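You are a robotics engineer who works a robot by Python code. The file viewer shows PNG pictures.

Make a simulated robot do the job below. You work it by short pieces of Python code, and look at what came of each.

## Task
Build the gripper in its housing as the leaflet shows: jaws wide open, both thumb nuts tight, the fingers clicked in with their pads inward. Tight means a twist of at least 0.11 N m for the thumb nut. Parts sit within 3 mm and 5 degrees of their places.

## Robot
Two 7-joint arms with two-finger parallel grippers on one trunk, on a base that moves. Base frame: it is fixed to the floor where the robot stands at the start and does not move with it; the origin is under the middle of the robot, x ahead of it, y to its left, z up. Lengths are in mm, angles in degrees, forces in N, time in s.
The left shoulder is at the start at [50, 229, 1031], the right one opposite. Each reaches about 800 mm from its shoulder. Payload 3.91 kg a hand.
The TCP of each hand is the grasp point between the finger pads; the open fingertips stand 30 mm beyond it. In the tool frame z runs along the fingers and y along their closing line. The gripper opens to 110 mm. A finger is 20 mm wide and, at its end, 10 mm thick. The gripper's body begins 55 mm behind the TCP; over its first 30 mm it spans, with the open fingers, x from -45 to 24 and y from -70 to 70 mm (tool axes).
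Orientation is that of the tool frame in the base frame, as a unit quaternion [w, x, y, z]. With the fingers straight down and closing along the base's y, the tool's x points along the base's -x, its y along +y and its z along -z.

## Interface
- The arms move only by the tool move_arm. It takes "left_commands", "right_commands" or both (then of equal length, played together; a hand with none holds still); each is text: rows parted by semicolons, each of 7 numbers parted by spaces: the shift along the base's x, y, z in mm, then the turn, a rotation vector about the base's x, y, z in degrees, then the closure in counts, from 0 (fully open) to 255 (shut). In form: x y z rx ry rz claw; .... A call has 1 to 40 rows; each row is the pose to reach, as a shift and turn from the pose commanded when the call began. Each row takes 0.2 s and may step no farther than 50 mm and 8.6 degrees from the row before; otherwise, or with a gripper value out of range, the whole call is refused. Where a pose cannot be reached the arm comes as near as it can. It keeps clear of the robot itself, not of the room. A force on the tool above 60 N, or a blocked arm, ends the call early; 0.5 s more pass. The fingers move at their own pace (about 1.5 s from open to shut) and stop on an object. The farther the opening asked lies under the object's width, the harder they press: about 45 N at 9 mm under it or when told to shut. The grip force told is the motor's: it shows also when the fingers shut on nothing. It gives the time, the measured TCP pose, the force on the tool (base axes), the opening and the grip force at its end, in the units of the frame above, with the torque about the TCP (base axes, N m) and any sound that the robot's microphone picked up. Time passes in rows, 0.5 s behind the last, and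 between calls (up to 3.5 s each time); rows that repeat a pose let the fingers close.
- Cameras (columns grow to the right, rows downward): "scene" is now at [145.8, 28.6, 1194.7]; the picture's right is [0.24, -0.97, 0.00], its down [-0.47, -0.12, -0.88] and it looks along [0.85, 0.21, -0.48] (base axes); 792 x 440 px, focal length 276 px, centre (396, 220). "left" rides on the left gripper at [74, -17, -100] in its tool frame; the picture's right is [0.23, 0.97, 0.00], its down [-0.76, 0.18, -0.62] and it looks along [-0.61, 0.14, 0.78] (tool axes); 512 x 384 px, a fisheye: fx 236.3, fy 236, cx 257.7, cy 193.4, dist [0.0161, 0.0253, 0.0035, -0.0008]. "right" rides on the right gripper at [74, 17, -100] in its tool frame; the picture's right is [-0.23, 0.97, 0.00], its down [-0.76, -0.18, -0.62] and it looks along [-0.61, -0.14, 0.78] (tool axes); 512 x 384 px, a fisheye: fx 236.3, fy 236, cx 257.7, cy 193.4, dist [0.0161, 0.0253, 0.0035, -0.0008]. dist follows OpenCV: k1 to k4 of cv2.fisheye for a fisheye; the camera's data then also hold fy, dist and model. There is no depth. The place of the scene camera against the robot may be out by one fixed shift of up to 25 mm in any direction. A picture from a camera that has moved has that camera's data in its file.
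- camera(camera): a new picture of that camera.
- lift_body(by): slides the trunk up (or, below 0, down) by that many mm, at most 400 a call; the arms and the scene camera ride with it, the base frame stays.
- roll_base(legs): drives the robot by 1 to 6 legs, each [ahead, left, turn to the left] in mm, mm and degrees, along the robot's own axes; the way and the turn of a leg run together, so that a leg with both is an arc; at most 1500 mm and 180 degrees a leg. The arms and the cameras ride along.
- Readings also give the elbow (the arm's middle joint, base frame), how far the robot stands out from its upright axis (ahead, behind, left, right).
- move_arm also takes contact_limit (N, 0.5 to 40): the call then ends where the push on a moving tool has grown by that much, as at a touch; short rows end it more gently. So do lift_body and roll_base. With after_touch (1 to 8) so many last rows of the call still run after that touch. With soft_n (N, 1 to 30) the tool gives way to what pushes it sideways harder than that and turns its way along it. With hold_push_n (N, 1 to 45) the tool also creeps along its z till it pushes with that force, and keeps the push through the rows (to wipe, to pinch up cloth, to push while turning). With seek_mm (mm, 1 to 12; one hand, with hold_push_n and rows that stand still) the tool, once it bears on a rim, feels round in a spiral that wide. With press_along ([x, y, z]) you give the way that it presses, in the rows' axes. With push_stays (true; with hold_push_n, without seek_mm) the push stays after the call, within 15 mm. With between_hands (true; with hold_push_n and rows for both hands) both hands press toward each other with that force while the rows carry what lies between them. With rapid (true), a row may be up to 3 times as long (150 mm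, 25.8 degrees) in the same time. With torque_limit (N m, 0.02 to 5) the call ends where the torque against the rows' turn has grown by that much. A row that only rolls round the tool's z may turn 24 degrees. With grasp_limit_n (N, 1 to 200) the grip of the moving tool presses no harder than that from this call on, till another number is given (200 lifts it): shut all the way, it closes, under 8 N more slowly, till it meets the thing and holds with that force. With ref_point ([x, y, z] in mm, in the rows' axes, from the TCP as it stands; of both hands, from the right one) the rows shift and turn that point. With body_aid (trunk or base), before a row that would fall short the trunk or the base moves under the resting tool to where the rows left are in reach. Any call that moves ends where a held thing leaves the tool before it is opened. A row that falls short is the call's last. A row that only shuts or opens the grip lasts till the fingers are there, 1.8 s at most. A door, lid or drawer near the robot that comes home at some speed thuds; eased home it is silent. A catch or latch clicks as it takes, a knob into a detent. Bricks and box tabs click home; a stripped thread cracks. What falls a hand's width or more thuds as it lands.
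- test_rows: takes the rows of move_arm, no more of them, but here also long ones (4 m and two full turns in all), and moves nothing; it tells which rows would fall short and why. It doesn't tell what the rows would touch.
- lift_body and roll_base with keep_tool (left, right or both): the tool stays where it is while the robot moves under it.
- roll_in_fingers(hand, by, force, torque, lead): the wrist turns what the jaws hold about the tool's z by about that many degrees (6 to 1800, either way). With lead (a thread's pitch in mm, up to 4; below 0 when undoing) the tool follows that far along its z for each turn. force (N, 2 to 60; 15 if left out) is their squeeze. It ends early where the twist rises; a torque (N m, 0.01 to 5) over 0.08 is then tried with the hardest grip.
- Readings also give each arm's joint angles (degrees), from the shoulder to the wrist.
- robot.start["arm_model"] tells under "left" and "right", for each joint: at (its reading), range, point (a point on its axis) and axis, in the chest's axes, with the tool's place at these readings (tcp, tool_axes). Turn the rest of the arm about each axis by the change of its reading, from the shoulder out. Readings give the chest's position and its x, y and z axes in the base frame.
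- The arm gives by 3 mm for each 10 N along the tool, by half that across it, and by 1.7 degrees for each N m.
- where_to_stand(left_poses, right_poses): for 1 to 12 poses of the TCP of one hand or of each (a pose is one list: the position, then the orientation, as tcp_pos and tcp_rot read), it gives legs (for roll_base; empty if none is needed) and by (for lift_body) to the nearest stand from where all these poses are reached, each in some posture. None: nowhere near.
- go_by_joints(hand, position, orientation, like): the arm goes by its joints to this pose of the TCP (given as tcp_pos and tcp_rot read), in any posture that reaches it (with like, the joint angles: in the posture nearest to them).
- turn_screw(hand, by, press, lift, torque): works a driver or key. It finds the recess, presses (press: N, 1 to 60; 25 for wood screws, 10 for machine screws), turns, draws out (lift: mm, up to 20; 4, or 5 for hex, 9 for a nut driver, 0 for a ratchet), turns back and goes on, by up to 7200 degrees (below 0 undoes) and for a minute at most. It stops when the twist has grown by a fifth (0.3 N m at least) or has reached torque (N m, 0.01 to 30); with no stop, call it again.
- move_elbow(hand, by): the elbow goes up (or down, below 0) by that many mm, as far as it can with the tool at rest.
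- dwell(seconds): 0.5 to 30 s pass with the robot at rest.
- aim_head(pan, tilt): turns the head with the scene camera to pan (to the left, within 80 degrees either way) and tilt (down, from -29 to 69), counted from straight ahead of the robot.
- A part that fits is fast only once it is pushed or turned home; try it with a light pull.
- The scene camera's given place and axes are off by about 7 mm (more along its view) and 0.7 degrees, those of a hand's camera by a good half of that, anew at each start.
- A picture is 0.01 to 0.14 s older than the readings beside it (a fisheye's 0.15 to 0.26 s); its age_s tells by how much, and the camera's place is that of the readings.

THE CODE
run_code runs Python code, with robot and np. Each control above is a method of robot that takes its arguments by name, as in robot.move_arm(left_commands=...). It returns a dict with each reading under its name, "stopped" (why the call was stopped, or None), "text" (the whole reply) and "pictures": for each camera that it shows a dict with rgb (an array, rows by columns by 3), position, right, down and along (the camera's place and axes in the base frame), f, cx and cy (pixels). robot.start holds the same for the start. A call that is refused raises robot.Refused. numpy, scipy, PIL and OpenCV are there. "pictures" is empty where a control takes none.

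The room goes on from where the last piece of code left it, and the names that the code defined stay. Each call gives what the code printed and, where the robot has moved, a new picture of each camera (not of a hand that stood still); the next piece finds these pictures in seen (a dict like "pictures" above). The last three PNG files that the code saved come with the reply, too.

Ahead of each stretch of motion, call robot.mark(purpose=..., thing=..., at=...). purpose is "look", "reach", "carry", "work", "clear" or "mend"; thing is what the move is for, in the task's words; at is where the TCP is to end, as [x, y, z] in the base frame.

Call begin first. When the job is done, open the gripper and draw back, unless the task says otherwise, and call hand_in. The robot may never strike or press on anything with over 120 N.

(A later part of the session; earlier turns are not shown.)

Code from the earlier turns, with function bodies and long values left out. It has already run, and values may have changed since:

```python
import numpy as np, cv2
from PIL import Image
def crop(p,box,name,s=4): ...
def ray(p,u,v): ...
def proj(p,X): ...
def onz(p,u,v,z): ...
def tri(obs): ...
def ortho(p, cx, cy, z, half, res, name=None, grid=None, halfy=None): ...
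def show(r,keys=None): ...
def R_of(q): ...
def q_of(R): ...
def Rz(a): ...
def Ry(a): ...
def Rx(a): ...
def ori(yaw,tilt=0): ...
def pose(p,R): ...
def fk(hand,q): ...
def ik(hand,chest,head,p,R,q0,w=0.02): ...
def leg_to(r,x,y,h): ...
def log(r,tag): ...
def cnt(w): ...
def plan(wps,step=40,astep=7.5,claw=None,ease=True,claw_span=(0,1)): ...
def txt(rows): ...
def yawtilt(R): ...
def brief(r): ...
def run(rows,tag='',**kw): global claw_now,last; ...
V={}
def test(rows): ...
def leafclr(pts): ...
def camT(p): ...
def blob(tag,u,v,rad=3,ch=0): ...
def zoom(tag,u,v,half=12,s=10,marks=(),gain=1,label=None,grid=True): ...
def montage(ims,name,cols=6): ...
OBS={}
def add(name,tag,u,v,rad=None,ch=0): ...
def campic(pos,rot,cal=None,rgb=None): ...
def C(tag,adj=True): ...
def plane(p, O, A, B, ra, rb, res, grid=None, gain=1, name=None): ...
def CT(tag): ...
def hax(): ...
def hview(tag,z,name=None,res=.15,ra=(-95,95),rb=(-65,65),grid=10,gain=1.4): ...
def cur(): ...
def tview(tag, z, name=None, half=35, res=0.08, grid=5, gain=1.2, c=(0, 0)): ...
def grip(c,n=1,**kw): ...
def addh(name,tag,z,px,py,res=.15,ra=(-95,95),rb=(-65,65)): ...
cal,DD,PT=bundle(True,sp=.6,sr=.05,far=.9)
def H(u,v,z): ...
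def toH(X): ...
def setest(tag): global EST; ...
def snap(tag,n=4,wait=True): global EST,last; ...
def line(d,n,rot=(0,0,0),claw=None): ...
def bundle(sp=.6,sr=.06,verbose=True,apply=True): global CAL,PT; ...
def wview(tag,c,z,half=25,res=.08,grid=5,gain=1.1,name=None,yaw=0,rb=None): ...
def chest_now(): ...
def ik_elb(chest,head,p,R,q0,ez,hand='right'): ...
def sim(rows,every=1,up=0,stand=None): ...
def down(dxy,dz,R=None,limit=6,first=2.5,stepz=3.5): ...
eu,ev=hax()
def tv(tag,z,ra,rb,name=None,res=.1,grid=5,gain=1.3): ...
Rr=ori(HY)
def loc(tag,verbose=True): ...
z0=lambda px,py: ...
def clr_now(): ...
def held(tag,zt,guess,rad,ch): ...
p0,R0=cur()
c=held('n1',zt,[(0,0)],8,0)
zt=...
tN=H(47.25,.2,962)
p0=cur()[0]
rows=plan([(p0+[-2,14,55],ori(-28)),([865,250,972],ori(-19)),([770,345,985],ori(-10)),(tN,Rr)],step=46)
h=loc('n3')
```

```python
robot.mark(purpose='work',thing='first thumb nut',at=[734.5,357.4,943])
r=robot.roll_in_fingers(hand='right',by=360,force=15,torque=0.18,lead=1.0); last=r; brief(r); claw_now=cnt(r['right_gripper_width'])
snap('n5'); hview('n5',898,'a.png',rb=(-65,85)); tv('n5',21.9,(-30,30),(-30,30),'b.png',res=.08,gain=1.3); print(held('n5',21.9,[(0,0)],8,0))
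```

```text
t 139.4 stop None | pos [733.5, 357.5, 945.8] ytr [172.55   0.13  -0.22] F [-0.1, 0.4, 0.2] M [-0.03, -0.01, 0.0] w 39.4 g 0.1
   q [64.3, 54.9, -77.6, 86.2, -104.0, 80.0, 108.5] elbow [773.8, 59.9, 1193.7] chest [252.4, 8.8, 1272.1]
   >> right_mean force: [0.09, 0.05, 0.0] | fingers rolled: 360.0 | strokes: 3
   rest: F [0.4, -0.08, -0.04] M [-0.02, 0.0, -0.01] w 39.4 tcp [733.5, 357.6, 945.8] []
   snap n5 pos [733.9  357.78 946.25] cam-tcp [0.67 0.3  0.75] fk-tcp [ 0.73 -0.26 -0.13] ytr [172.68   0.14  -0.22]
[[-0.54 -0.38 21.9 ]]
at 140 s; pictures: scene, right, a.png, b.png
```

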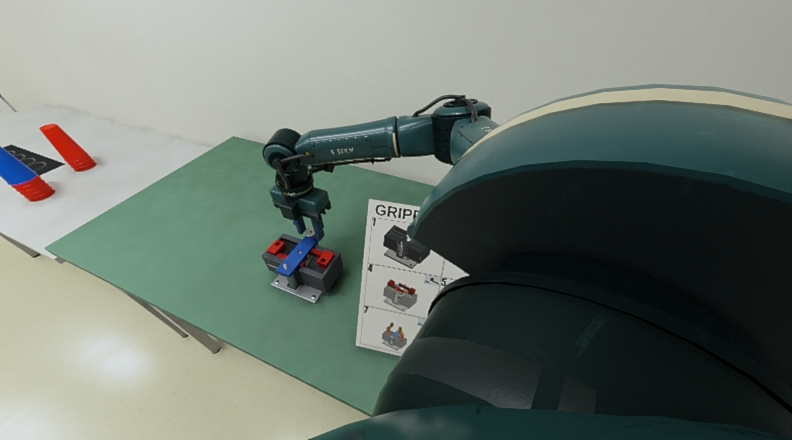

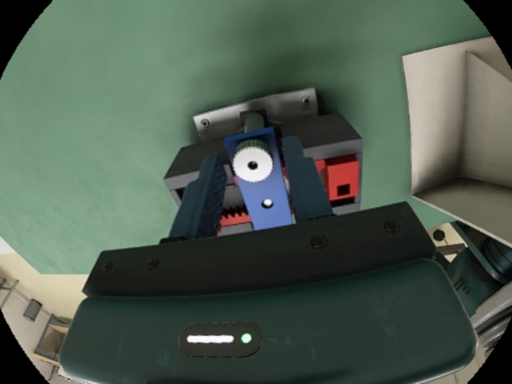

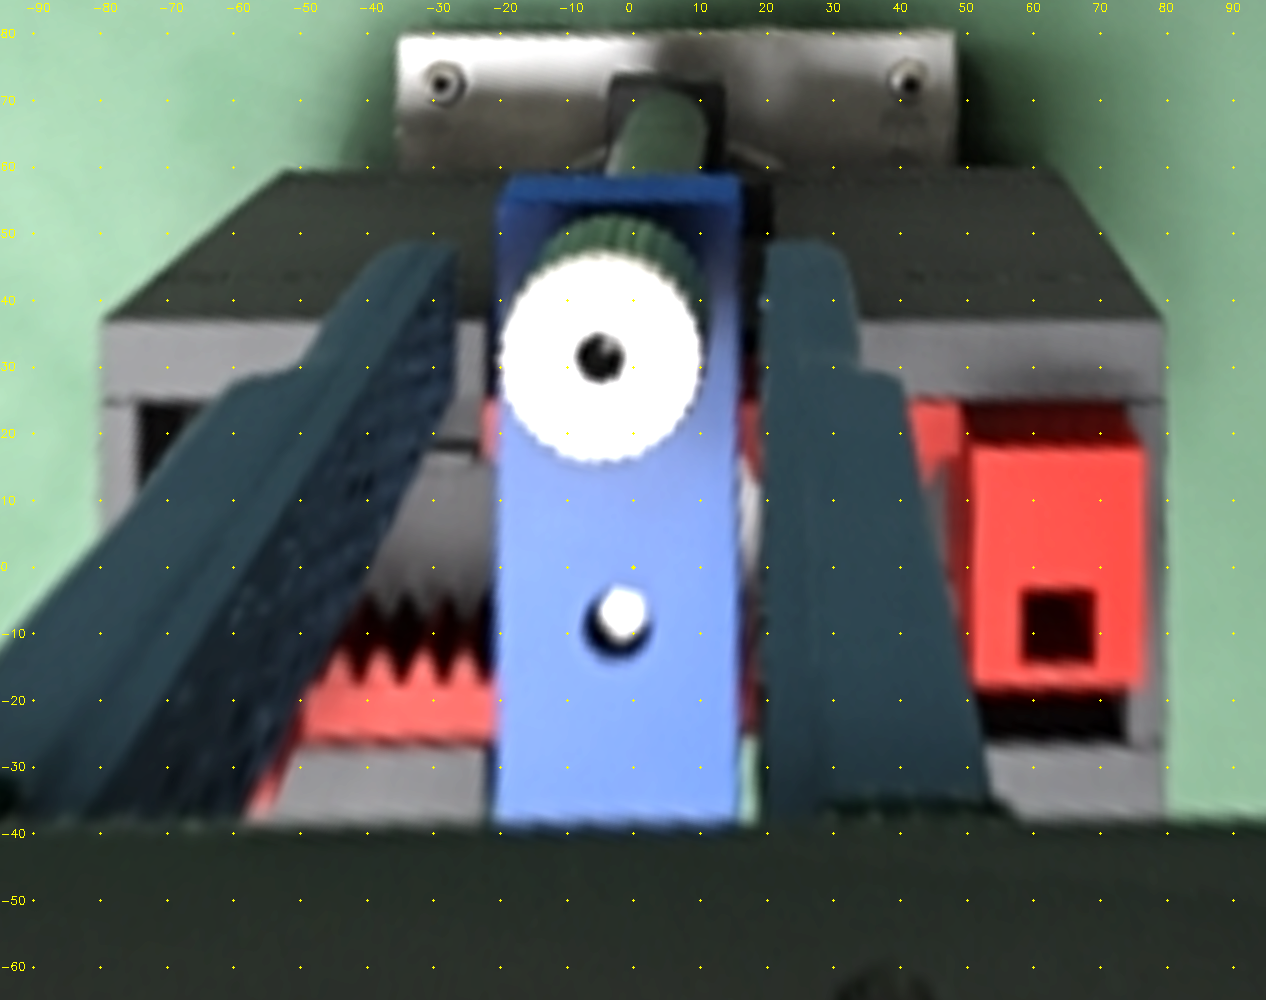

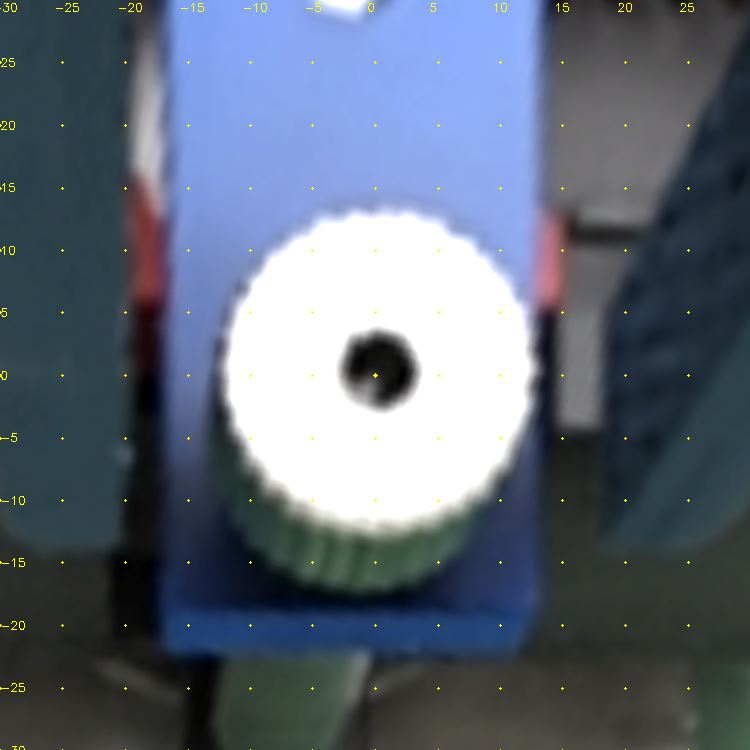

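```python
print('clr',clr_now())
for n,(px,py) in dict(cMM=(1170,809),cPM=(1169,310),iMP=(492,814),iMM=(781,812),iPP=(492,312),iPM=(781,311),cMP=(105,815),cPP=(104,312),scrMM=(830,847),tipN=(661,906)).items(): addh(n,'n4',898,px,py,rb=(-65,85))
for n,(px,py) in dict(cPM=(1166,318),cPP=(100,319),iPP=(485,319)).items(): addh(n,'n5',898,px,py,rb=(-65,85))
addh('sockA','n5',898,1058,626,rb=(-65,85)); addh('sockA','n4',898,1082,549,rb=(-65,85)); addh('sockB','n4',898,210,555,rb=(-65,85)); 
for t in ['n3','c3','c4','a6','b3','b5']:
    add('sockA',t,*proj(C(t),H(.2,-61.3,908)),9 if t[0] in 'nc' else 7)
for t in ['n3','c3','c4']: add('sockB',t,*proj(C(t),H(.2,61,908)),11)
for n,(px,py) in dict(cMM=(1171,688),cPM=(1171,187),iMP=(491,689),iMM=(783,689),cMP=(103,689),cPP=(103,187),scrMP=(362,828),scrMM=(817,828)).items(): addh(n,'c4',898,px,py)
for t in ['n3','c3','c4']: OBS.pop(('sockB',t)); OBS.pop(('sockA',t))
dsave={t:V[t].pop('d',None) for t in ['n3','c3']}
addh('sockA','n3',898,1075,548,rb=(-65,85)); addh('sockB','n3',898,205,552,rb=(-65,85)); addh('sockA','c3',898,1073,395); addh('sockB','c3',898,202,399); addh('sockA','c4',898,1089,397); addh('sockB','c4',898,207,403)
bundle(verbose=False)
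for n in ['sockA','sockB','postF','tipF','tipN','postN']: print(n,toH(PT[n]))
def nutz(tag,u0,rad=8):
    uv=blob(tag,*proj(CT(tag),[-.5,0,21.9]),rad); o,d=ray(C(tag),*uv); c=H(u0,0,0)
    s=((c-o)[:2]@d[:2])/(d[:2]@d[:2]); return toH(o+s*d)
for t in ['n4','n5']: print(t,toH(V[t]['pos']+V[t]['d'][:3]),nutz(t,48.05))
montage([tv(t,21.9,(-15,15),(-20,15),None,res=.05,gain=1) for t in ['n4','n5']],'a.png',2)
```

```text
clr 92.22175851140285
cost 150.0 cal [-0.61  3.57 -1.89 -0.24  0.25  0.5 ] sd [0.26 0.15 1.04 0.04 0.05 0.04] fp [-0.33  1.01  0.2 ]
sockA [  0.15 -61.15 908.1 ]
sockB [ -0.49  61.1  908.14]
postF [ 48.06  -0.12 898.53]
tipF [ 48.47   0.31 919.3 ]
tipN [-47.95  -0.1  920.71]
postN [-48.02  -0.18 898.72]
n4 [ 47.7    0.14 947.74] [ 48.02  -0.09 926.65]
n5 [ 47.78  -0.08 946.09] [ 48.09   0.13 925.68]
at 140 s; pictures: a.png
```

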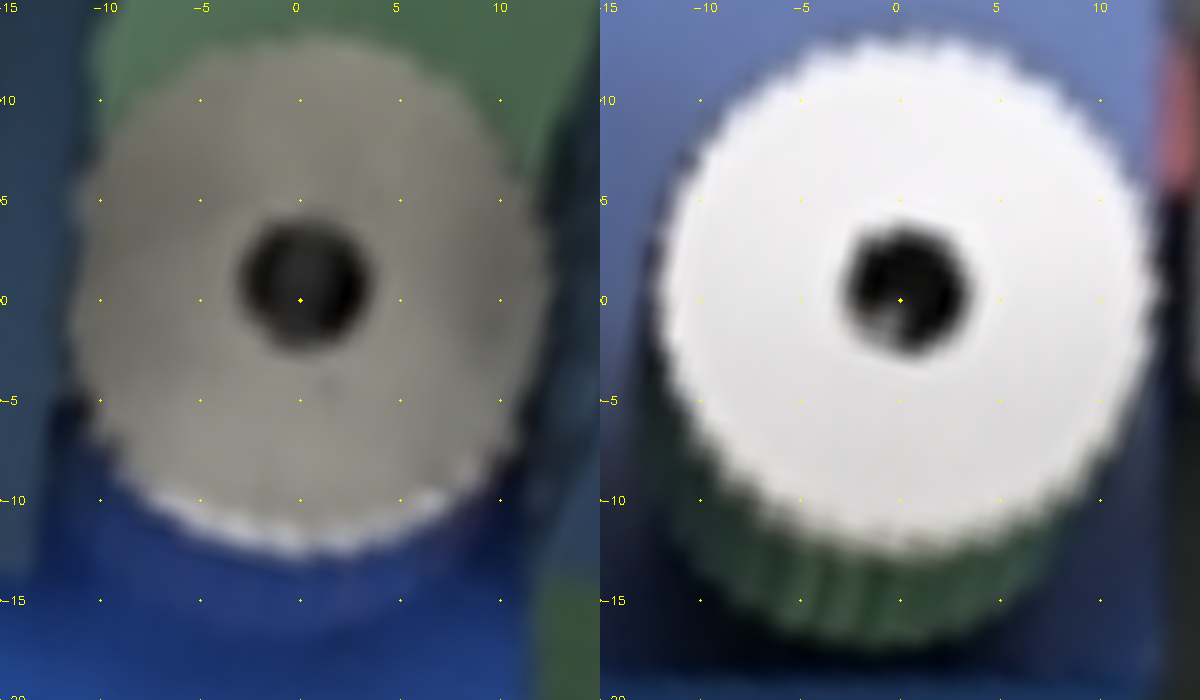

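```python
def roll(by,torque=.18):
    global last,claw_now
    r=robot.roll_in_fingers(hand='right',by=by,force=15,torque=torque,lead=1.0); last=r; brief(r); claw_now=cnt(r['right_gripper_width']); print('   clr',clr_now()); return r
r=roll(180)
if r['stopped'] is None and clr_now()>80:
    r=roll(360)
snap('n6'); print(held('n6',21.9,[(0,0)],8,0))
```

```text
t 150.5 stop None | pos [733.8, 357.5, 945.7] ytr [172.66  -0.23  -0.01] F [1.2, 0.0, -0.6] M [-0.02, -0.04, -0.01] w 39.4 g 0.0
   q [56.7, 53.3, -66.4, 86.3, -109.1, 84.9, 107.4] elbow [768.2, 60.9, 1166.9] chest [252.4, 8.8, 1272.0]
   >> right_mean force: [-0.32, -0.15, 0.36] | fingers rolled: 180.0 | strokes: 2
   clr 80.71367668061562
t 167.5 stop None | pos [734.3, 357.1, 945.4] ytr [172.43  -0.2   -0.47] F [-0.7, 0.3, -0.4] M [0.0, -0.01, -0.01] w 39.4 g 0.1
   q [50.7, 51.6, -57.3, 86.4, -113.3, 88.3, 106.1] elbow [759.4, 58.1, 1151.4] chest [252.4, 8.8, 1272.4]
   >> right_mean force: [0.23, -0.43, 0.05] | fingers rolled: 360.0 | strokes: 3
   clr 70.81499138420581
   rest: F [0.34, 0.04, 0.0] M [0.0, 0.02, 0.04] w 39.4 tcp [734.2, 357.1, 945.4] []
   snap n6 pos [734.11 357.03 945.84] cam-tcp [-0.15 -0.11  0.73] fk-tcp [0.1  0.43 0.66] ytr [172.4   -0.08  -0.43]
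[[-0.76 -0.44 21.9 ]]
at 168 s; pictures: scene
```

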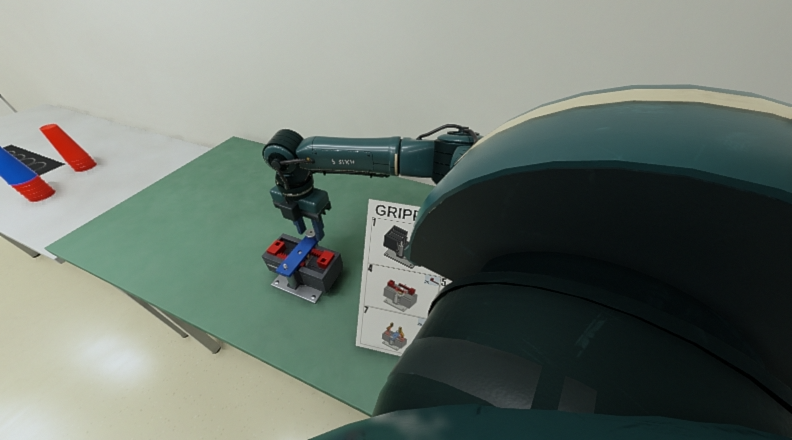

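```python
def track(new,old,half=7):
    # carry the picked points of an earlier, nearly equal view over to a new one
    a=cv2.cvtColor(V[old]['pic']['rgb'],cv2.COLOR_RGB2GRAY).astype(np.float32); b=cv2.cvtColor(V[new]['pic']['rgb'],cv2.COLOR_RGB2GRAY).astype(np.float32)
    for (n,t),uv in list(OBS.items()):
        if t!=old or n not in PT: continue
        X=onz(C(old),*uv,PT[n][2]); res=.2
        A=plane(C(old),X,[1,0,0],[0,1,0],(-half,half),(-half,half),res); Bm=plane(C(new,False),X,[1,0,0],[0,1,0],(-half-4,half+4),(-half-4,half+4),res)
        m=cv2.matchTemplate(Bm,A,cv2.TM_CCOEFF_NORMED); _,mx,_,l=cv2.minMaxLoc(m)
        if mx>.85: OBS[(n,new)]=tuple(proj(C(new,False),X+[l[0]*res-4,4-l[1]*res,0]))
for n,pp in dict(scrPP=(441,83),scrPM=(910,82)).items(): addh(n,'n5',898,*pp,rb=(-65,85)); PT[n]=onz(C('n5'),*OBS[(n,'n5')],831)
track('n6','n5'); loc('n6'); print(nutz('n5',48.05),nutz('n6',48.05))
r=robot.move_elbow(hand='right',by=110); last=r; brief(r); print(clr_now())
montage([hview(t,921,None,res=.06,ra=(-20,20),rb=(25,70),grid=5,gain=1) for t in ['n5','n6']],'a.png',2)
```

```text
loc n6 d [ 0.08  0.2  -0.37 -0.01 -0.   -0.03] cost 2.5 n 6 H [ 47.73  -0.32 945.47]
[ 48.09   0.13 925.68] [ 48.04  -0.02 925.34]
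t 170.0 stop None | pos [734.2, 356.8, 945.0] ytr [172.32  -0.09  -0.35] F [-0.4, -0.6, 0.2] M [-0.01, 0.02, -0.02] w 39.4 g 0.1
   q [88.9, 53.6, -113.6, 86.4, -89.3, 65.2, 110.8] elbow [776.7, 84.4, 1259.1] chest [252.6, 9.7, 1271.2]
121.34398675937851
at 170 s; pictures: scene, a.png
```

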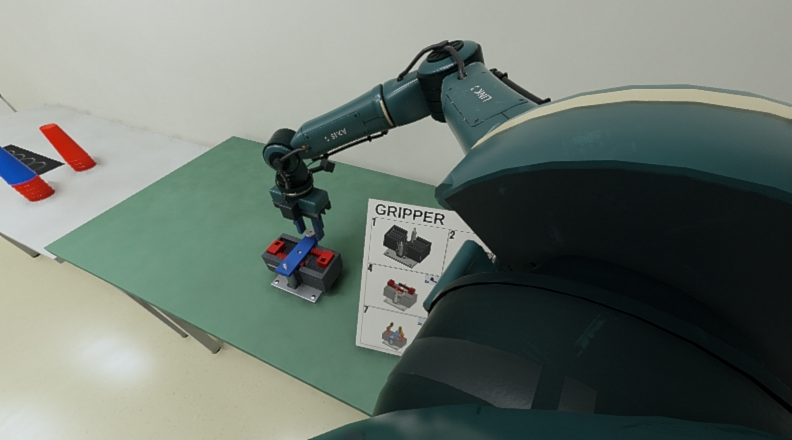

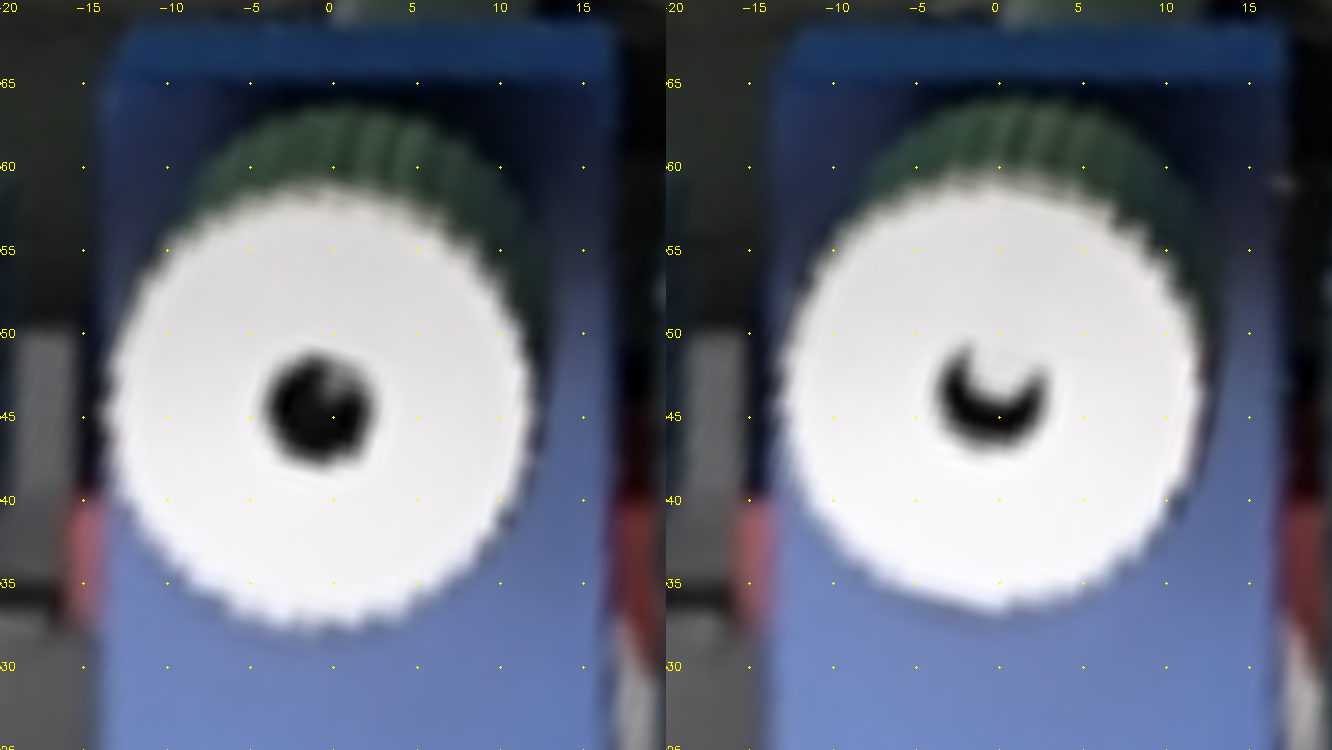

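```python
r=roll(720)
print(r['text'][-300:])
snap('n7'); track('n7','n5'); 
montage([hview(t,921,None,res=.06,ra=(-20,20),rb=(25,70),grid=5,gain=1) for t in ['n6','n7']],'a.png',2)
```

```text
t 201.6 stop the twist at the wrist rose to the torque asked for | pos [734.3, 357.6, 944.6] ytr [166.56  -0.2   -0.25] F [0.2, 0.7, -0.3] M [-0.01, 0.0, 0.04] w 39.4 g 0.1
   q [63.5, 54.8, -76.7, 86.3, -104.8, 80.3, 114.7] elbow [773.7, 65.3, 1187.2] chest [252.5, 9.9, 1271.5]
   >> right_mean force: [0.21, -0.09, 0.17] | fingers rolled: 568.0 | strokes: 5 | stopped: the twist at the wrist rose to the torque asked for
   clr 90.33782934736229
g: [254.5, 3.6, 70.3]
stands out: [548.0, 295.0, 486.0, 537.0]
chest position: [252.5, 9.9, 1271.5]
chest axes: [[0.3371, 0.9415, 0.0], [-0.9415, 0.3371, 0.0], [0.0, 0.0, 1.0]]
head pan, tilt: [-54.9, 45.1]
fingers rolled: 568.0
strokes: 5
stopped: the twist at the wrist rose to the torque asked for
   rest: F [-0.02, -0.08, -0.37] M [-0.03, 0.01, 0.0] w 39.4 tcp [734.2, 357.6, 944.6] []
   snap n7 pos [734.57 357.21 944.67] cam-tcp [ 0.62 -0.65  0.11] fk-tcp [ 0.48  0.53 -0.33] ytr [166.58  -0.16  -0.41]
at 202 s; pictures: scene, right, a.png
```

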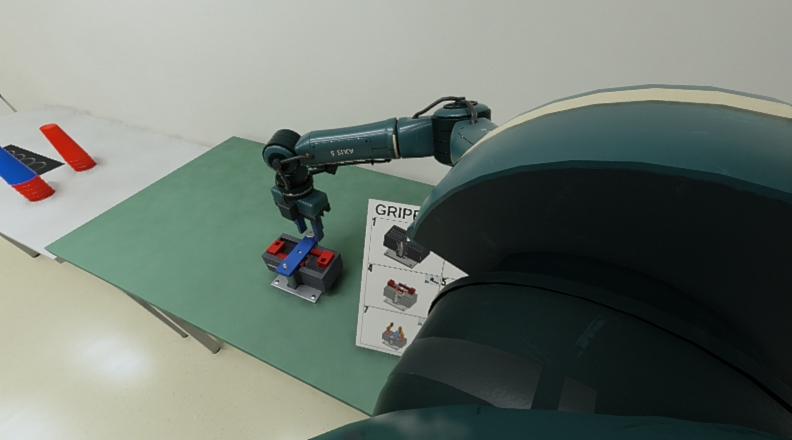

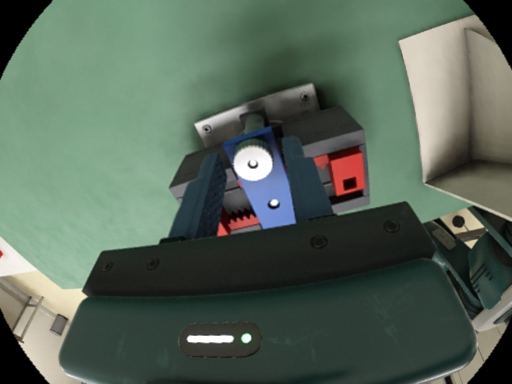

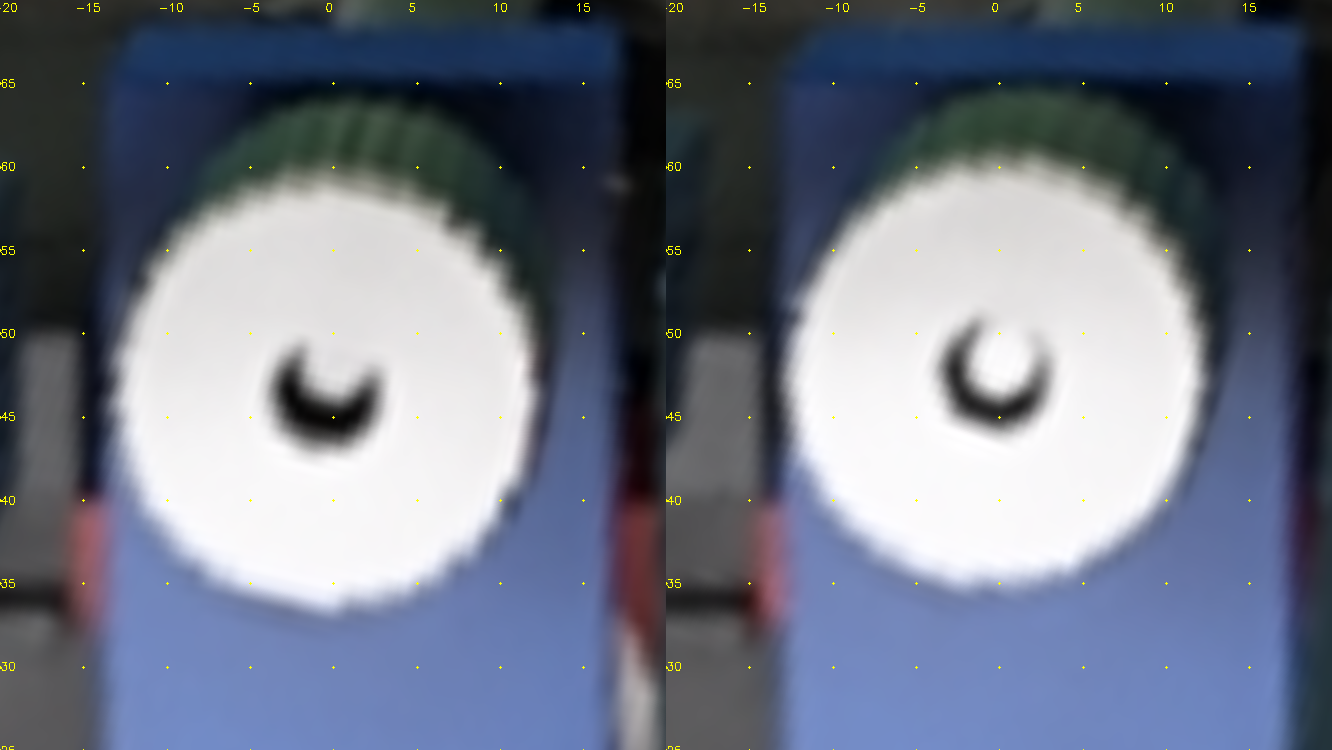

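```python
print('far edge',onz(C('c0'),355,100,820),onz(C('c0'),341,160,820),onz(C('c0'),370,10,820))
N2=PT['nut2'].copy(); print(N2); p0=cur()[0]
rows=plan([(p0+[1,0,40],ori(-185)),([850,290,1005],ori(-150)),([955,80,1005],ori(-118)),([1003,-120,965],ori(-100)),([N2[0]-2,N2[1]+6,905],ori(-97)),([N2[0],N2[1],874],ori(-97))],step=48,astep=8.4,claw=cnt(42))
test(rows)
for up in (0,60): print(up); sim(rows,3,up)
```

```text
far edge [1085.43 -171.35  820.  ] [1077.29 -255.69  820.  ] [1094.75  -64.92  820.  ]
[1014.42 -177.27  834.83]
every row is in reach
0
0 [735. 357. 970.] [  66.   56.  -76.   88. -103.   83.  111.] err 0.0 elb [ 776.   61. 1198.] clr 106
3 [ 791.  330. 1002.] [ 69.  63. -75.  86. -99.  85.  78.] err 0.0 elb [ 787.   31. 1219.] clr 144
6 [ 881.  250. 1005.] [ 67.  76. -75.  82. -95.  82.  38.] err 0.0 elb [ 793.  -35. 1238.] clr 161
9 [ 939.  125. 1005.] [ 63.  92. -78.  83. -87.  75.   5.] err 0.0 elb [ 780. -118. 1272.] clr 187
12 [979.  -6. 997.] [ 61. 105. -88.  77. -77.  67. -29.] err 0.0 elb [ 755. -172. 1301.] clr 209
15 [1006. -134.  956.] [  67.  106. -109.   60.  -61.   59.  -66.] err 0.0 elb [ 748. -184. 1293.] clr 195
18 [1014. -177.  874.] [  55.   87. -144.   38.   -1.   50.  -99.] err 0.0 elb [ 781. -110. 1241.] clr 162
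60
0 [735. 357. 970.] [  88.   56. -108.   88.  -91.   71.  112.] err 0.0 elb [ 780.   76. 1259.] clr 132
3 [ 791.  330. 1002.] [  91.   63. -106.   86.  -88.   75.   79.] err 0.0 elb [ 790.   40. 1270.] clr 161
6 [ 881.  250. 1005.] [  92.   76. -106.   82.  -88.   76.   39.] err 0.0 elb [ 795.  -29. 1269.] clr 185
9 [ 939.  125. 1005.] [  92.   93. -106.   83.  -88.   76.    5.] err 0.0 elb [ 779. -120. 1266.] clr 182
12 [979.  -6. 997.] [  92.  106. -107.   77.  -87.   75.  -28.] err 0.0 elb [ 749. -184. 1263.] clr 179
15 [1006. -134.  956.] [  96.  111. -119.   60.  -80.   69.  -62.] err 0.0 elb [ 733. -206. 1252.] clr 161
18 [1014. -177.  874.] [ 140.  114. -147.   38.  -94.   69.  -79.] err 0.0 elb [ 733. -177. 1171.] clr 85
at 202 s; pictures: scene
```

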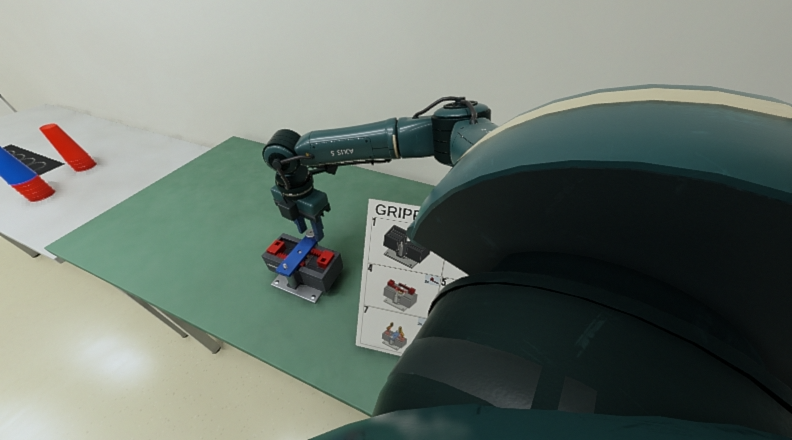

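```python
for uv in [(476,260),(508,266.5)]:
    X=onz(C('m0'),*uv,0); print(X,'beyond far edge by',(X[0]-(1106+0.1215*X[1]))*.993)
for uv in [(59,355),(476,345),(83,291),(436,248)]:
    o,d=ray(CT('c0'),*uv); print(uv,[o+d*(x-o[0])/d[0] for x in (10,25)])
Image.fromarray(zoom('c0',350,150,60,7,gain=1.2)).save('a.png')
```

```text
[2202.06 3225.62    0.  ] beyond far edge by 699.2208093294067
[2382.97 4439.06    0.  ] beyond far edge by 732.4614791637188
(59, 355) [array([ 10.  , -71.52, -96.27]), array([ 25.  , -49.73, -98.07])]
(476, 345) [array([ 10.  ,  61.01, -98.78]), array([ 25.  ,  51.44, -99.99])]
(83, 291) [array([ 10.  , -73.55, -66.78]), array([ 25.  , -51.28, -75.56])]
(436, 248) [array([ 10.  ,  63.96, -67.02]), array([ 25.  ,  53.69, -75.75])]
at 202 s; pictures: a.png
```

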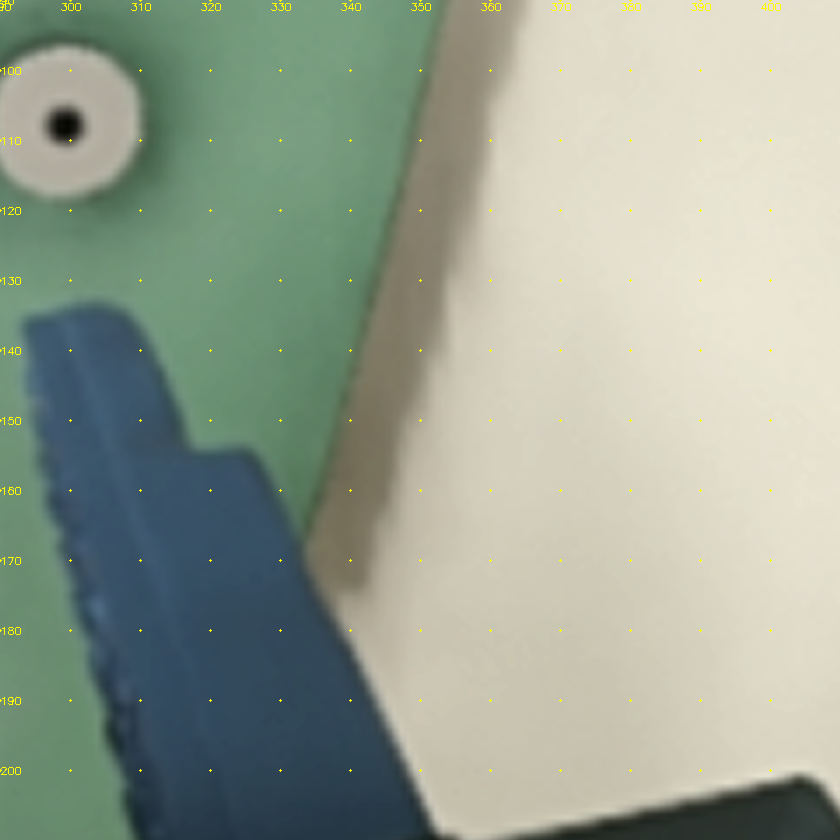

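```python
robot.mark(purpose='reach',thing='second thumb nut',at=[float(N2[0]),float(N2[1]),855])
rows=plan([(p0+[1,0,40],ori(-185)),([850,290,1005],ori(-150)),([955,80,1005],ori(-118)),([1003,-120,965],ori(-100)),([N2[0]-4,N2[1]+12,925],ori(-97))],step=48,astep=8.4,claw=cnt(42))
r=run(rows); snap('o0'); print(clr_now())
add('nut2','o0',*proj(C('o0'),N2),5); print(onz(C('o0'),*OBS[('nut2','o0')],834.3))
rows=plan([([N2[0],N2[1],885],ori(-97)),([N2[0],N2[1],855],ori(-97))],step=20); test(rows); sim(rows)
```

```text
t 206.2 stop None | pos [1010.8, -165.0, 925.4] ytr [-97.06  -0.32  -0.02] F [-0.1, -0.5, 0.2] M [0.0, -0.03, 0.02] w 42.5 g 0.2
   q [64.9, 101.1, -121.2, 51.1, -43.7, 53.8, -80.1] elbow [758.7, -164.2, 1280.5] chest [252.5, 9.9, 1271.7]
   >> right joints allow a turn about the tool's z of: [260.0, -90.0]
   rest: F [-0.18, 0.33, -0.01] M [0.0, 0.0, 0.0] w 42.5 tcp [1010.8, -164.6, 925.8] []
   snap o0 pos [1011.35 -165.77  925.81] cam-tcp [ 0.91 -1.95  0.01] fk-tcp [0.23 0.28 0.03] ytr [-97.24  -0.07  -0.01]
186.50974668812046
[1014.34 -177.86  834.3 ]
every row is in reach
0 [1013. -170.  916.] [  66.   99. -126.   48.  -38.   53.  -83.] err 0.0 elb [ 764. -157. 1274.] clr 182
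1 [1014. -176.  897.] [  65.   94. -137.   43.  -23.   51.  -90.] err 0.0 elb [ 773. -137. 1262.] clr 175
2 [1014. -177.  877.] [  54.   88. -141.   39.   -5.   50.  -98.] err 0.0 elb [ 780. -113. 1244.] clr 164
3 [1014. -177.  862.] [  45.   83. -140.   34.    7.   51. -102.] err 0.0 elb [ 781. -101. 1226.] clr 149
4 [1014. -177.  855.] [  41.   81. -140.   32.   11.   52. -103.] err 0.0 elb [ 781.  -97. 1216.] clr 141
at 207 s; pictures: scene, right
```

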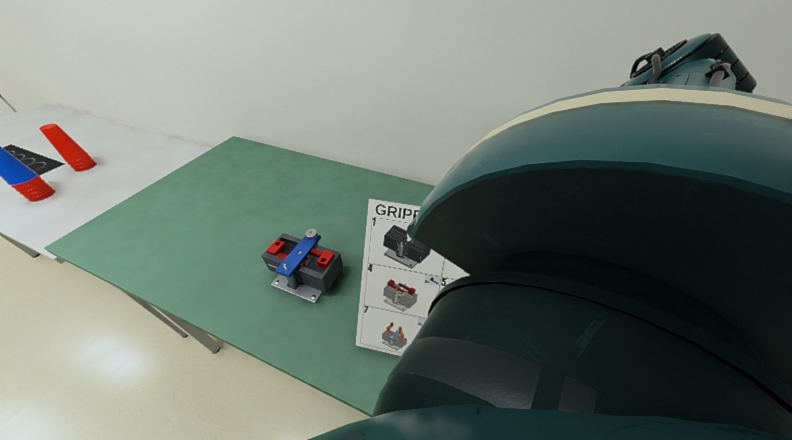

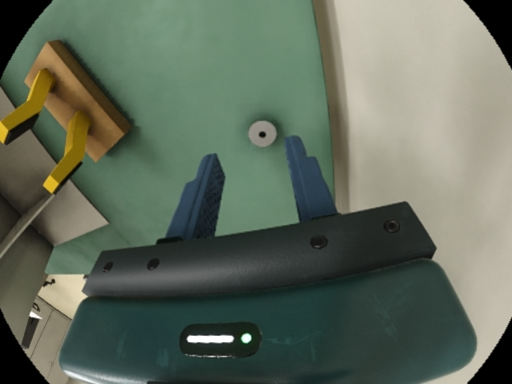

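```python
N2=np.array([1014.35,-177.8,834.3])
r=run(plan([([N2[0],N2[1],890],ori(-97)),([N2[0],N2[1],873],ori(-97))],step=16)); snap('o1'); print(clr_now())
zt=V['o1']['pos'][2]-834.3; c=held('o1',zt,[(0,0)],7,0)[0]; print(c)
if clr_now()>110:
    p0,R0=cur()
    r=run(plan([(p0+R0.apply([c[0],c[1],0])+[0,0,-(zt-21)],ori(-97))],step=7)); snap('o2'); print(clr_now())
    zt=V['o2']['pos'][2]-834.3; c=held('o2',zt,[(0,0)],8,0)[0]; print(c)
    if abs(c[0])<1.3:
        r=grip(255); snap('o3'); zt=V['o3']['pos'][2]-834.3; cN=held('o3',zt,[(0,0)],8,0)[0]; print(cN)
```

```text
t 208.0 stop None | pos [1014.0, -177.8, 871.1] ytr [-96.57  -0.24  -0.09] F [-0.5, 0.0, 0.7] M [-0.02, -0.02, -0.03] w 42.5 g 0.2
   q [57.4, 86.0, -147.8, 37.9, 0.6, 50.0, -100.0] elbow [782.3, -110.6, 1239.6] chest [252.6, 10.0, 1271.7]
   >> right joints allow a turn about the tool's z of: [270.0, -70.0]
   rest: F [0.0, 0.05, -0.01] M [-0.01, -0.01, -0.02] w 42.5 tcp [1013.9, -177.9, 871.2] []
   snap o1 pos [1014.33 -177.59  871.73] cam-tcp [0.71 0.51 0.88] fk-tcp [-0.27  2.37  0.77] ytr [-96.57  -0.04  -0.08]
161.25688554113694
[-0.42  0.24 37.43]
t 209.7 stop None | pos [1014.6, -177.7, 855.0] ytr [-97.22  -0.08  -0.09] F [-0.4, -0.2, 0.0] M [0.03, 0.05, 0.04] w 42.5 g 0.0
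   q [41.6, 81.8, -139.4, 33.1, 9.8, 51.2, -102.4] elbow [780.1, -99.6, 1215.9] chest [252.5, 9.8, 1271.1]
   >> right joints allow a turn about the tool's z of: [270.0, -70.0]
   rest: F [0.19, -0.36, -0.29] M [0.0, 0.01, 0.01] w 42.5 tcp [1014.6, -177.7, 854.9] []
   snap o2 pos [1014.32 -178.17  855.41] cam-tcp [-0.46 -0.79  0.86] fk-tcp [-0.89  0.84  0.52] ytr [-97.17   0.01  -0.14]
142.72709508240195
[-0.15  0.08 21.11]
t 211.0 stop None | pos [1014.6, -177.5, 854.8] ytr [-97.06   0.4    0.11] F [0.7, -0.5, -0.5] M [0.0, -0.01, -0.02] w 24.5 g 45.1
   q [43.0, 82.1, -139.8, 33.9, 8.0, 50.4, -101.6] elbow [781.4, -99.2, 1220.7] chest [252.6, 9.9, 1271.1]
   >> right_mean force: [-0.21, 0.19, -0.5] | right joints allow a turn about the tool's z of: [270.0, -70.0]
   rest: F [-0.08, 0.2, -0.1] M [-0.01, 0.02, 0.01] w 24.5 tcp [1014.5, -177.5, 854.8] []
   snap o3 pos [1014.58 -178.14  854.65] cam-tcp [ 0.14 -1.06 -0.24] fk-tcp [-0.8   1.53  0.25] ytr [-97.17   0.37   0.07]
[ 0.28 -0.1  20.35]
at 212 s; pictures: scene, right
```

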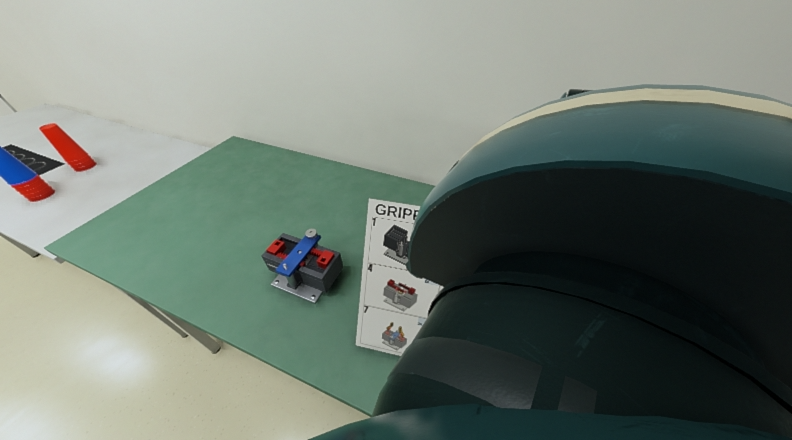

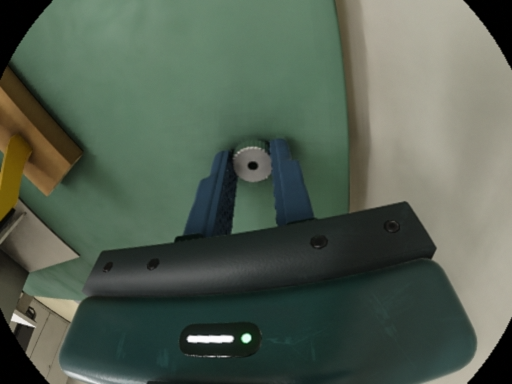

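```python
tN=H(-48+.1,0,961)
robot.mark(purpose='carry',thing='second thumb nut',at=[float(tN[0]),float(tN[1]),946])
p0=cur()[0]
rows=plan([(p0+[-8,14,55],ori(-94)),([985,-70,985],ori(-78)),([945,110,1000],ori(-56)),([860,290,1000],ori(-33)),([720,368,995],ori(-14)),(tN+[10,0,18],Rr),(tN,Rr)],step=46)
test(rows); sim(rows,2)
```

```text
every row is in reach
0 [1012. -175.  879.] [  51.   90. -132.   41.  -12.   49.  -96.] err 0.0 elb [ 778. -121. 1251.] clr 168
2 [ 998. -130.  952.] [ 45. 106. -99.  63. -49.  52. -81.] err 0.0 elb [ 754. -168. 1315.] clr 209
4 [981. -53. 988.] [ 42. 108. -83.  76. -64.  58. -73.] err 0.0 elb [ 751. -170. 1331.] clr 224
6 [964.  34. 997.] [ 43. 103. -72.  81. -75.  64. -68.] err 0.0 elb [ 763. -152. 1313.] clr 218
8 [ 942.  120. 1000.] [ 47.  93. -64.  83. -86.  73. -66.] err 0.0 elb [ 780. -118. 1276.] clr 190
10 [ 912.  203. 1000.] [ 53.  81. -61.  81. -94.  81. -65.] err 0.0 elb [ 790.  -68. 1239.] clr 161
12 [ 868.  280. 1000.] [  58.   69.  -62.   80. -100.   86.  -67.] err 0.0 elb [ 790.   -9. 1212.] clr 140
14 [802. 338. 999.] [  61.   60.  -64.   83. -104.   89.  -66.] err 0.0 elb [ 781.   38. 1197.] clr 125
16 [719. 368. 995.] [  62.   53.  -66.   89. -106.   91.  -63.] err 0.0 elb [ 769.   71. 1184.] clr 108
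18 [646. 370. 975.] [  60.   48.  -68.   97. -109.   91.  -57.] err 0.0 elb [ 756.   90. 1168.] clr 82
19 [639. 370. 961.] [  59.   47.  -69.   96. -111.   89.  -57.] err 0.0 elb [ 753.   92. 1161.] clr 73
at 212 s; pictures: scene
```

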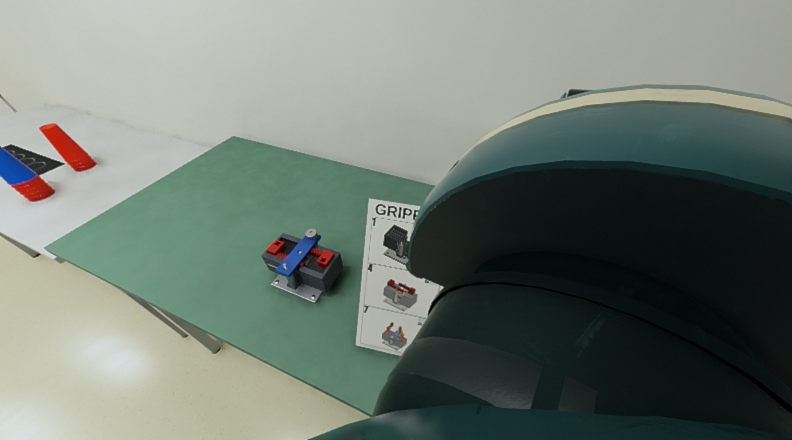

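```python
rows=plan([(p0+[-8,14,55],ori(-94)),([985,-70,985],ori(-78)),([945,110,1000],ori(-56)),([860,290,1000],ori(-33)),([740,362,998],ori(-16))],step=46)
r=run(rows); print(clr_now())
r=robot.move_elbow(hand='right',by=float(np.clip(1305-r['right_elbow'][2],20,130))); last=r; brief(r)
rows=plan([(tN+[14,-1,18],Rr),(tN,Rr)],step=40); sim(rows)
r=run(rows); snap('o4'); print(clr_now()); print(held('o4',20.7,[(0,0)],8,0))
hview('o4',898,'a.png',rb=(-85,65));
```

```text
t 215.4 stop None | pos [739.3, 363.4, 1001.1] ytr [-15.87  -0.34  -0.05] F [0.0, 1.2, -1.0] M [0.01, -0.02, 0.01] w 24.5 g 44.8
   q [62.8, 54.5, -65.3, 87.7, -105.2, 91.2, -64.2] elbow [772.7, 63.7, 1188.4] chest [252.5, 10.1, 1270.9]
   >> right joints allow a turn about the tool's z of: [240.0, -110.0]
116.60076067977396
t 217.3 stop None | pos [738.4, 362.3, 1001.2] ytr [-15.87  -0.34  -0.05] F [-0.1, 0.6, -0.7] M [-0.01, 0.0, 0.01] w 24.5 g 44.4
   q [102.2, 53.0, -122.6, 87.7, -80.8, 67.6, -63.0] elbow [776.4, 86.1, 1302.0] chest [253.4, 9.9, 1270.8]
0 [ 717.  364. 1000.] [ 102.   52. -123.   91.  -82.   67.  -60.] err 0.0 elb [ 774.   91. 1304.] clr 165
1 [680. 367. 991.] [ 102.   49. -123.   95.  -84.   66.  -57.] err 0.0 elb [ 768.  106. 1303.] clr 160
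2 [647. 369. 972.] [  99.   45. -123.   97.  -86.   63.  -54.] err 0.0 elb [ 759.  125. 1297.] clr 152
3 [639. 370. 961.] [  98.   44. -123.   96.  -87.   62.  -52.] err 0.0 elb [ 756.  131. 1292.] clr 146
t 218.6 stop None | pos [641.4, 370.8, 959.5] ytr [-7.68  0.22  0.13] F [-0.1, -0.4, -0.7] M [0.02, 0.0, -0.01] w 24.5 g 45.2
   q [97.7, 43.8, -123.7, 96.0, -87.2, 61.3, -52.2] elbow [755.2, 129.2, 1291.3] chest [253.0, 8.5, 1271.8]
   >> right joints allow a turn about the tool's z of: [220.0, -120.0]
   rest: F [-0.31, -0.05, -0.26] M [-0.02, 0.02, 0.0] w 24.5 tcp [641.3, 370.3, 959.2] []
   snap o4 pos [642.01 370.41 958.29] cam-tcp [ 1.19  0.19 -1.51] fk-tcp [-0.19 -1.06 -0.07] ytr [-7.67  0.2   0.26]
145.07078091529633
[[ 0.29 -0.1  20.7 ]]
at 219 s; pictures: scene, right, a.png
```

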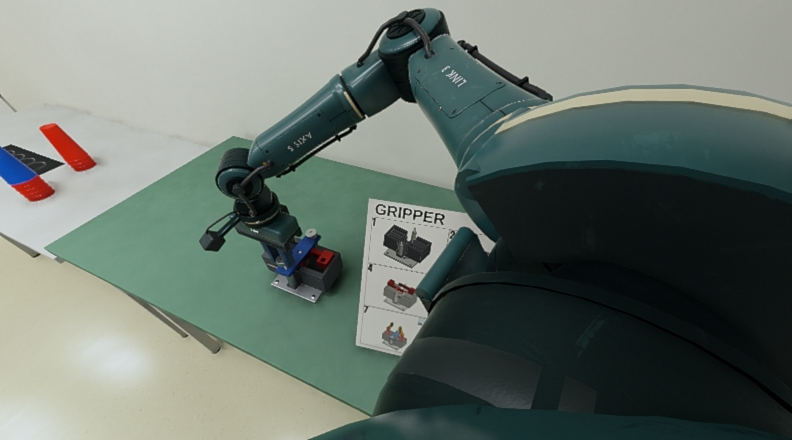

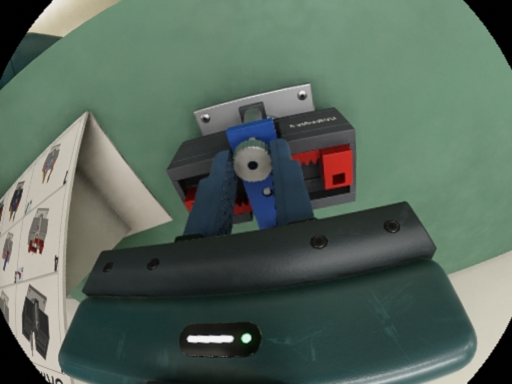

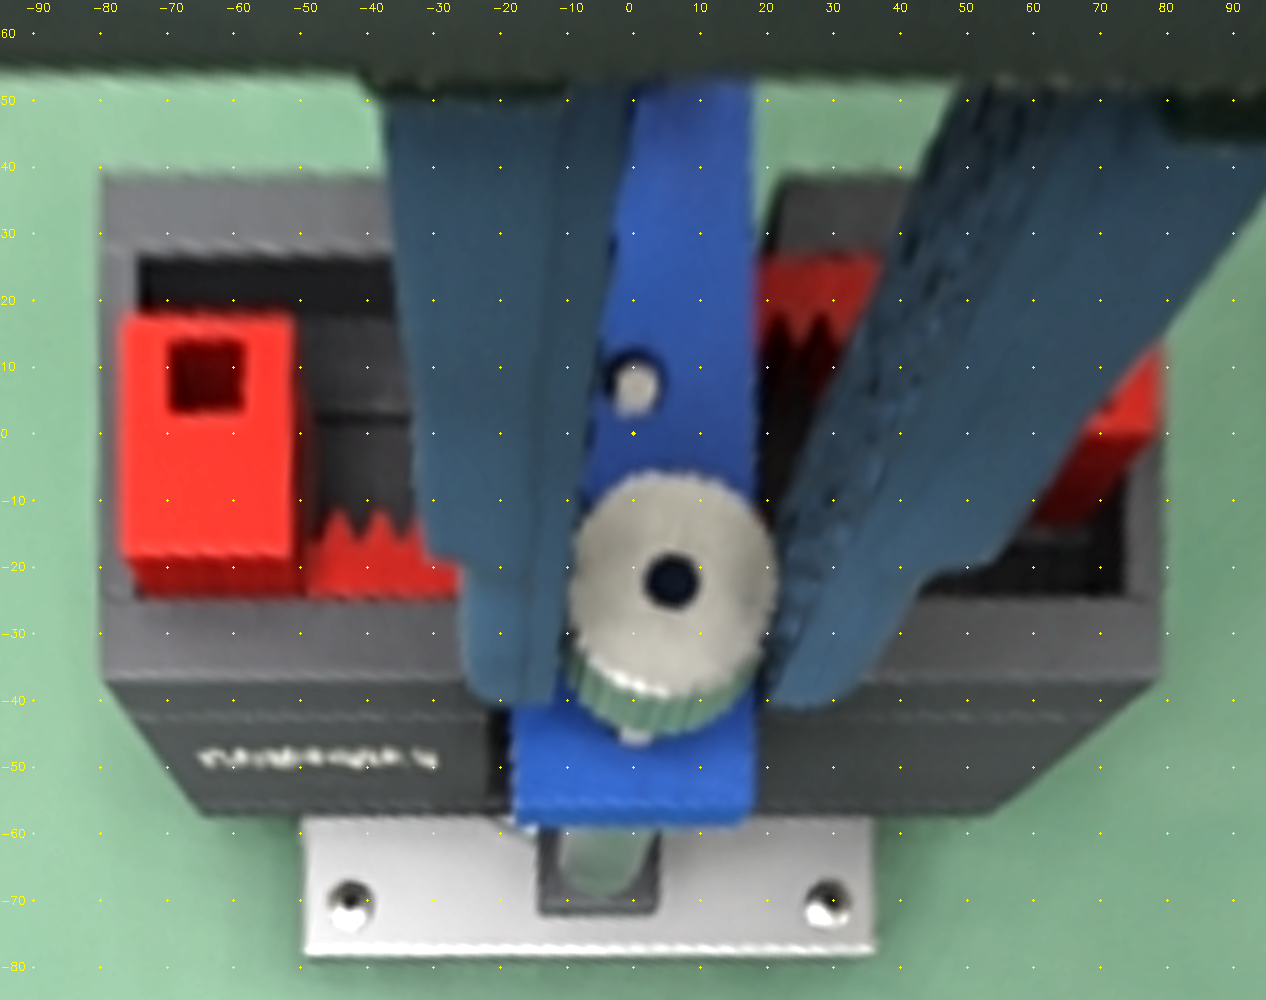

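```python
for n,(px,py) in dict(cMM=(1163,677),iMP=(486,678),iPM=(779,176),cMP=(101,678),cPP=(101,174),scrMP=(350,901),scrMM=(828,900),sockB=(206,376)).items(): addh(n,'o4',898,px,py,rb=(-85,65))
h=loc('o4')
r=down((-47.7-h[0])*eu+(0-h[1])*ev,17,Rr,4,first=.5,stepz=2.5)
snap('o5'); track('o5','o4'); loc('o5'); print(held('o5',20.7,[(0,0)],8,0))
```

```text
loc o4 d [-0.9  -0.19  0.15 -0.05 -0.01  0.05] cost 9.4 n 8 H [-46.24   0.48 958.44]
t 221.3 stop stopped in row 8 (right hand): the force on the tool changed by as much as was asked; the commanded pose now lies on the row's line, as far along as the tool got | pos [638.7, 370.1, 947.6] ytr [-7.11 -0.11 -0.01] F [3.1, -0.3, 0.5] M [0.03, -0.09, 0.01] w 24.4 g 44.6
   q [96.1, 43.4, -123.7, 95.2, -87.8, 60.2, -52.7] elbow [752.3, 134.3, 1285.3] chest [253.1, 8.6, 1271.8]
   >> right joints allow a turn about the tool's z of: [220.0, -120.0] | stopped in row 8 (right hand): the force on the tool changed by as much as was asked; the commanded pose now lies on the row's line, as far along as the tool got
   rest: F [2.81, 0.47, 0.64] M [0.0, -0.09, 0.01] w 24.4 tcp [638.6, 370.1, 947.6] []
   snap o5 pos [639.5  369.32 946.93] cam-tcp [ 1.49 -1.3  -1.12] fk-tcp [ 1.45 -1.06  0.06] ytr [-7.22 -0.1  -0.03]
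loc o5 d [ 0.34  0.63  0.59 -0.03 -0.04  0.02] cost 7.2 n 5 H [-47.47   0.04 947.52]
[[ 0.24 -0.1  20.7 ]]
at 222 s; pictures: scene, right
```

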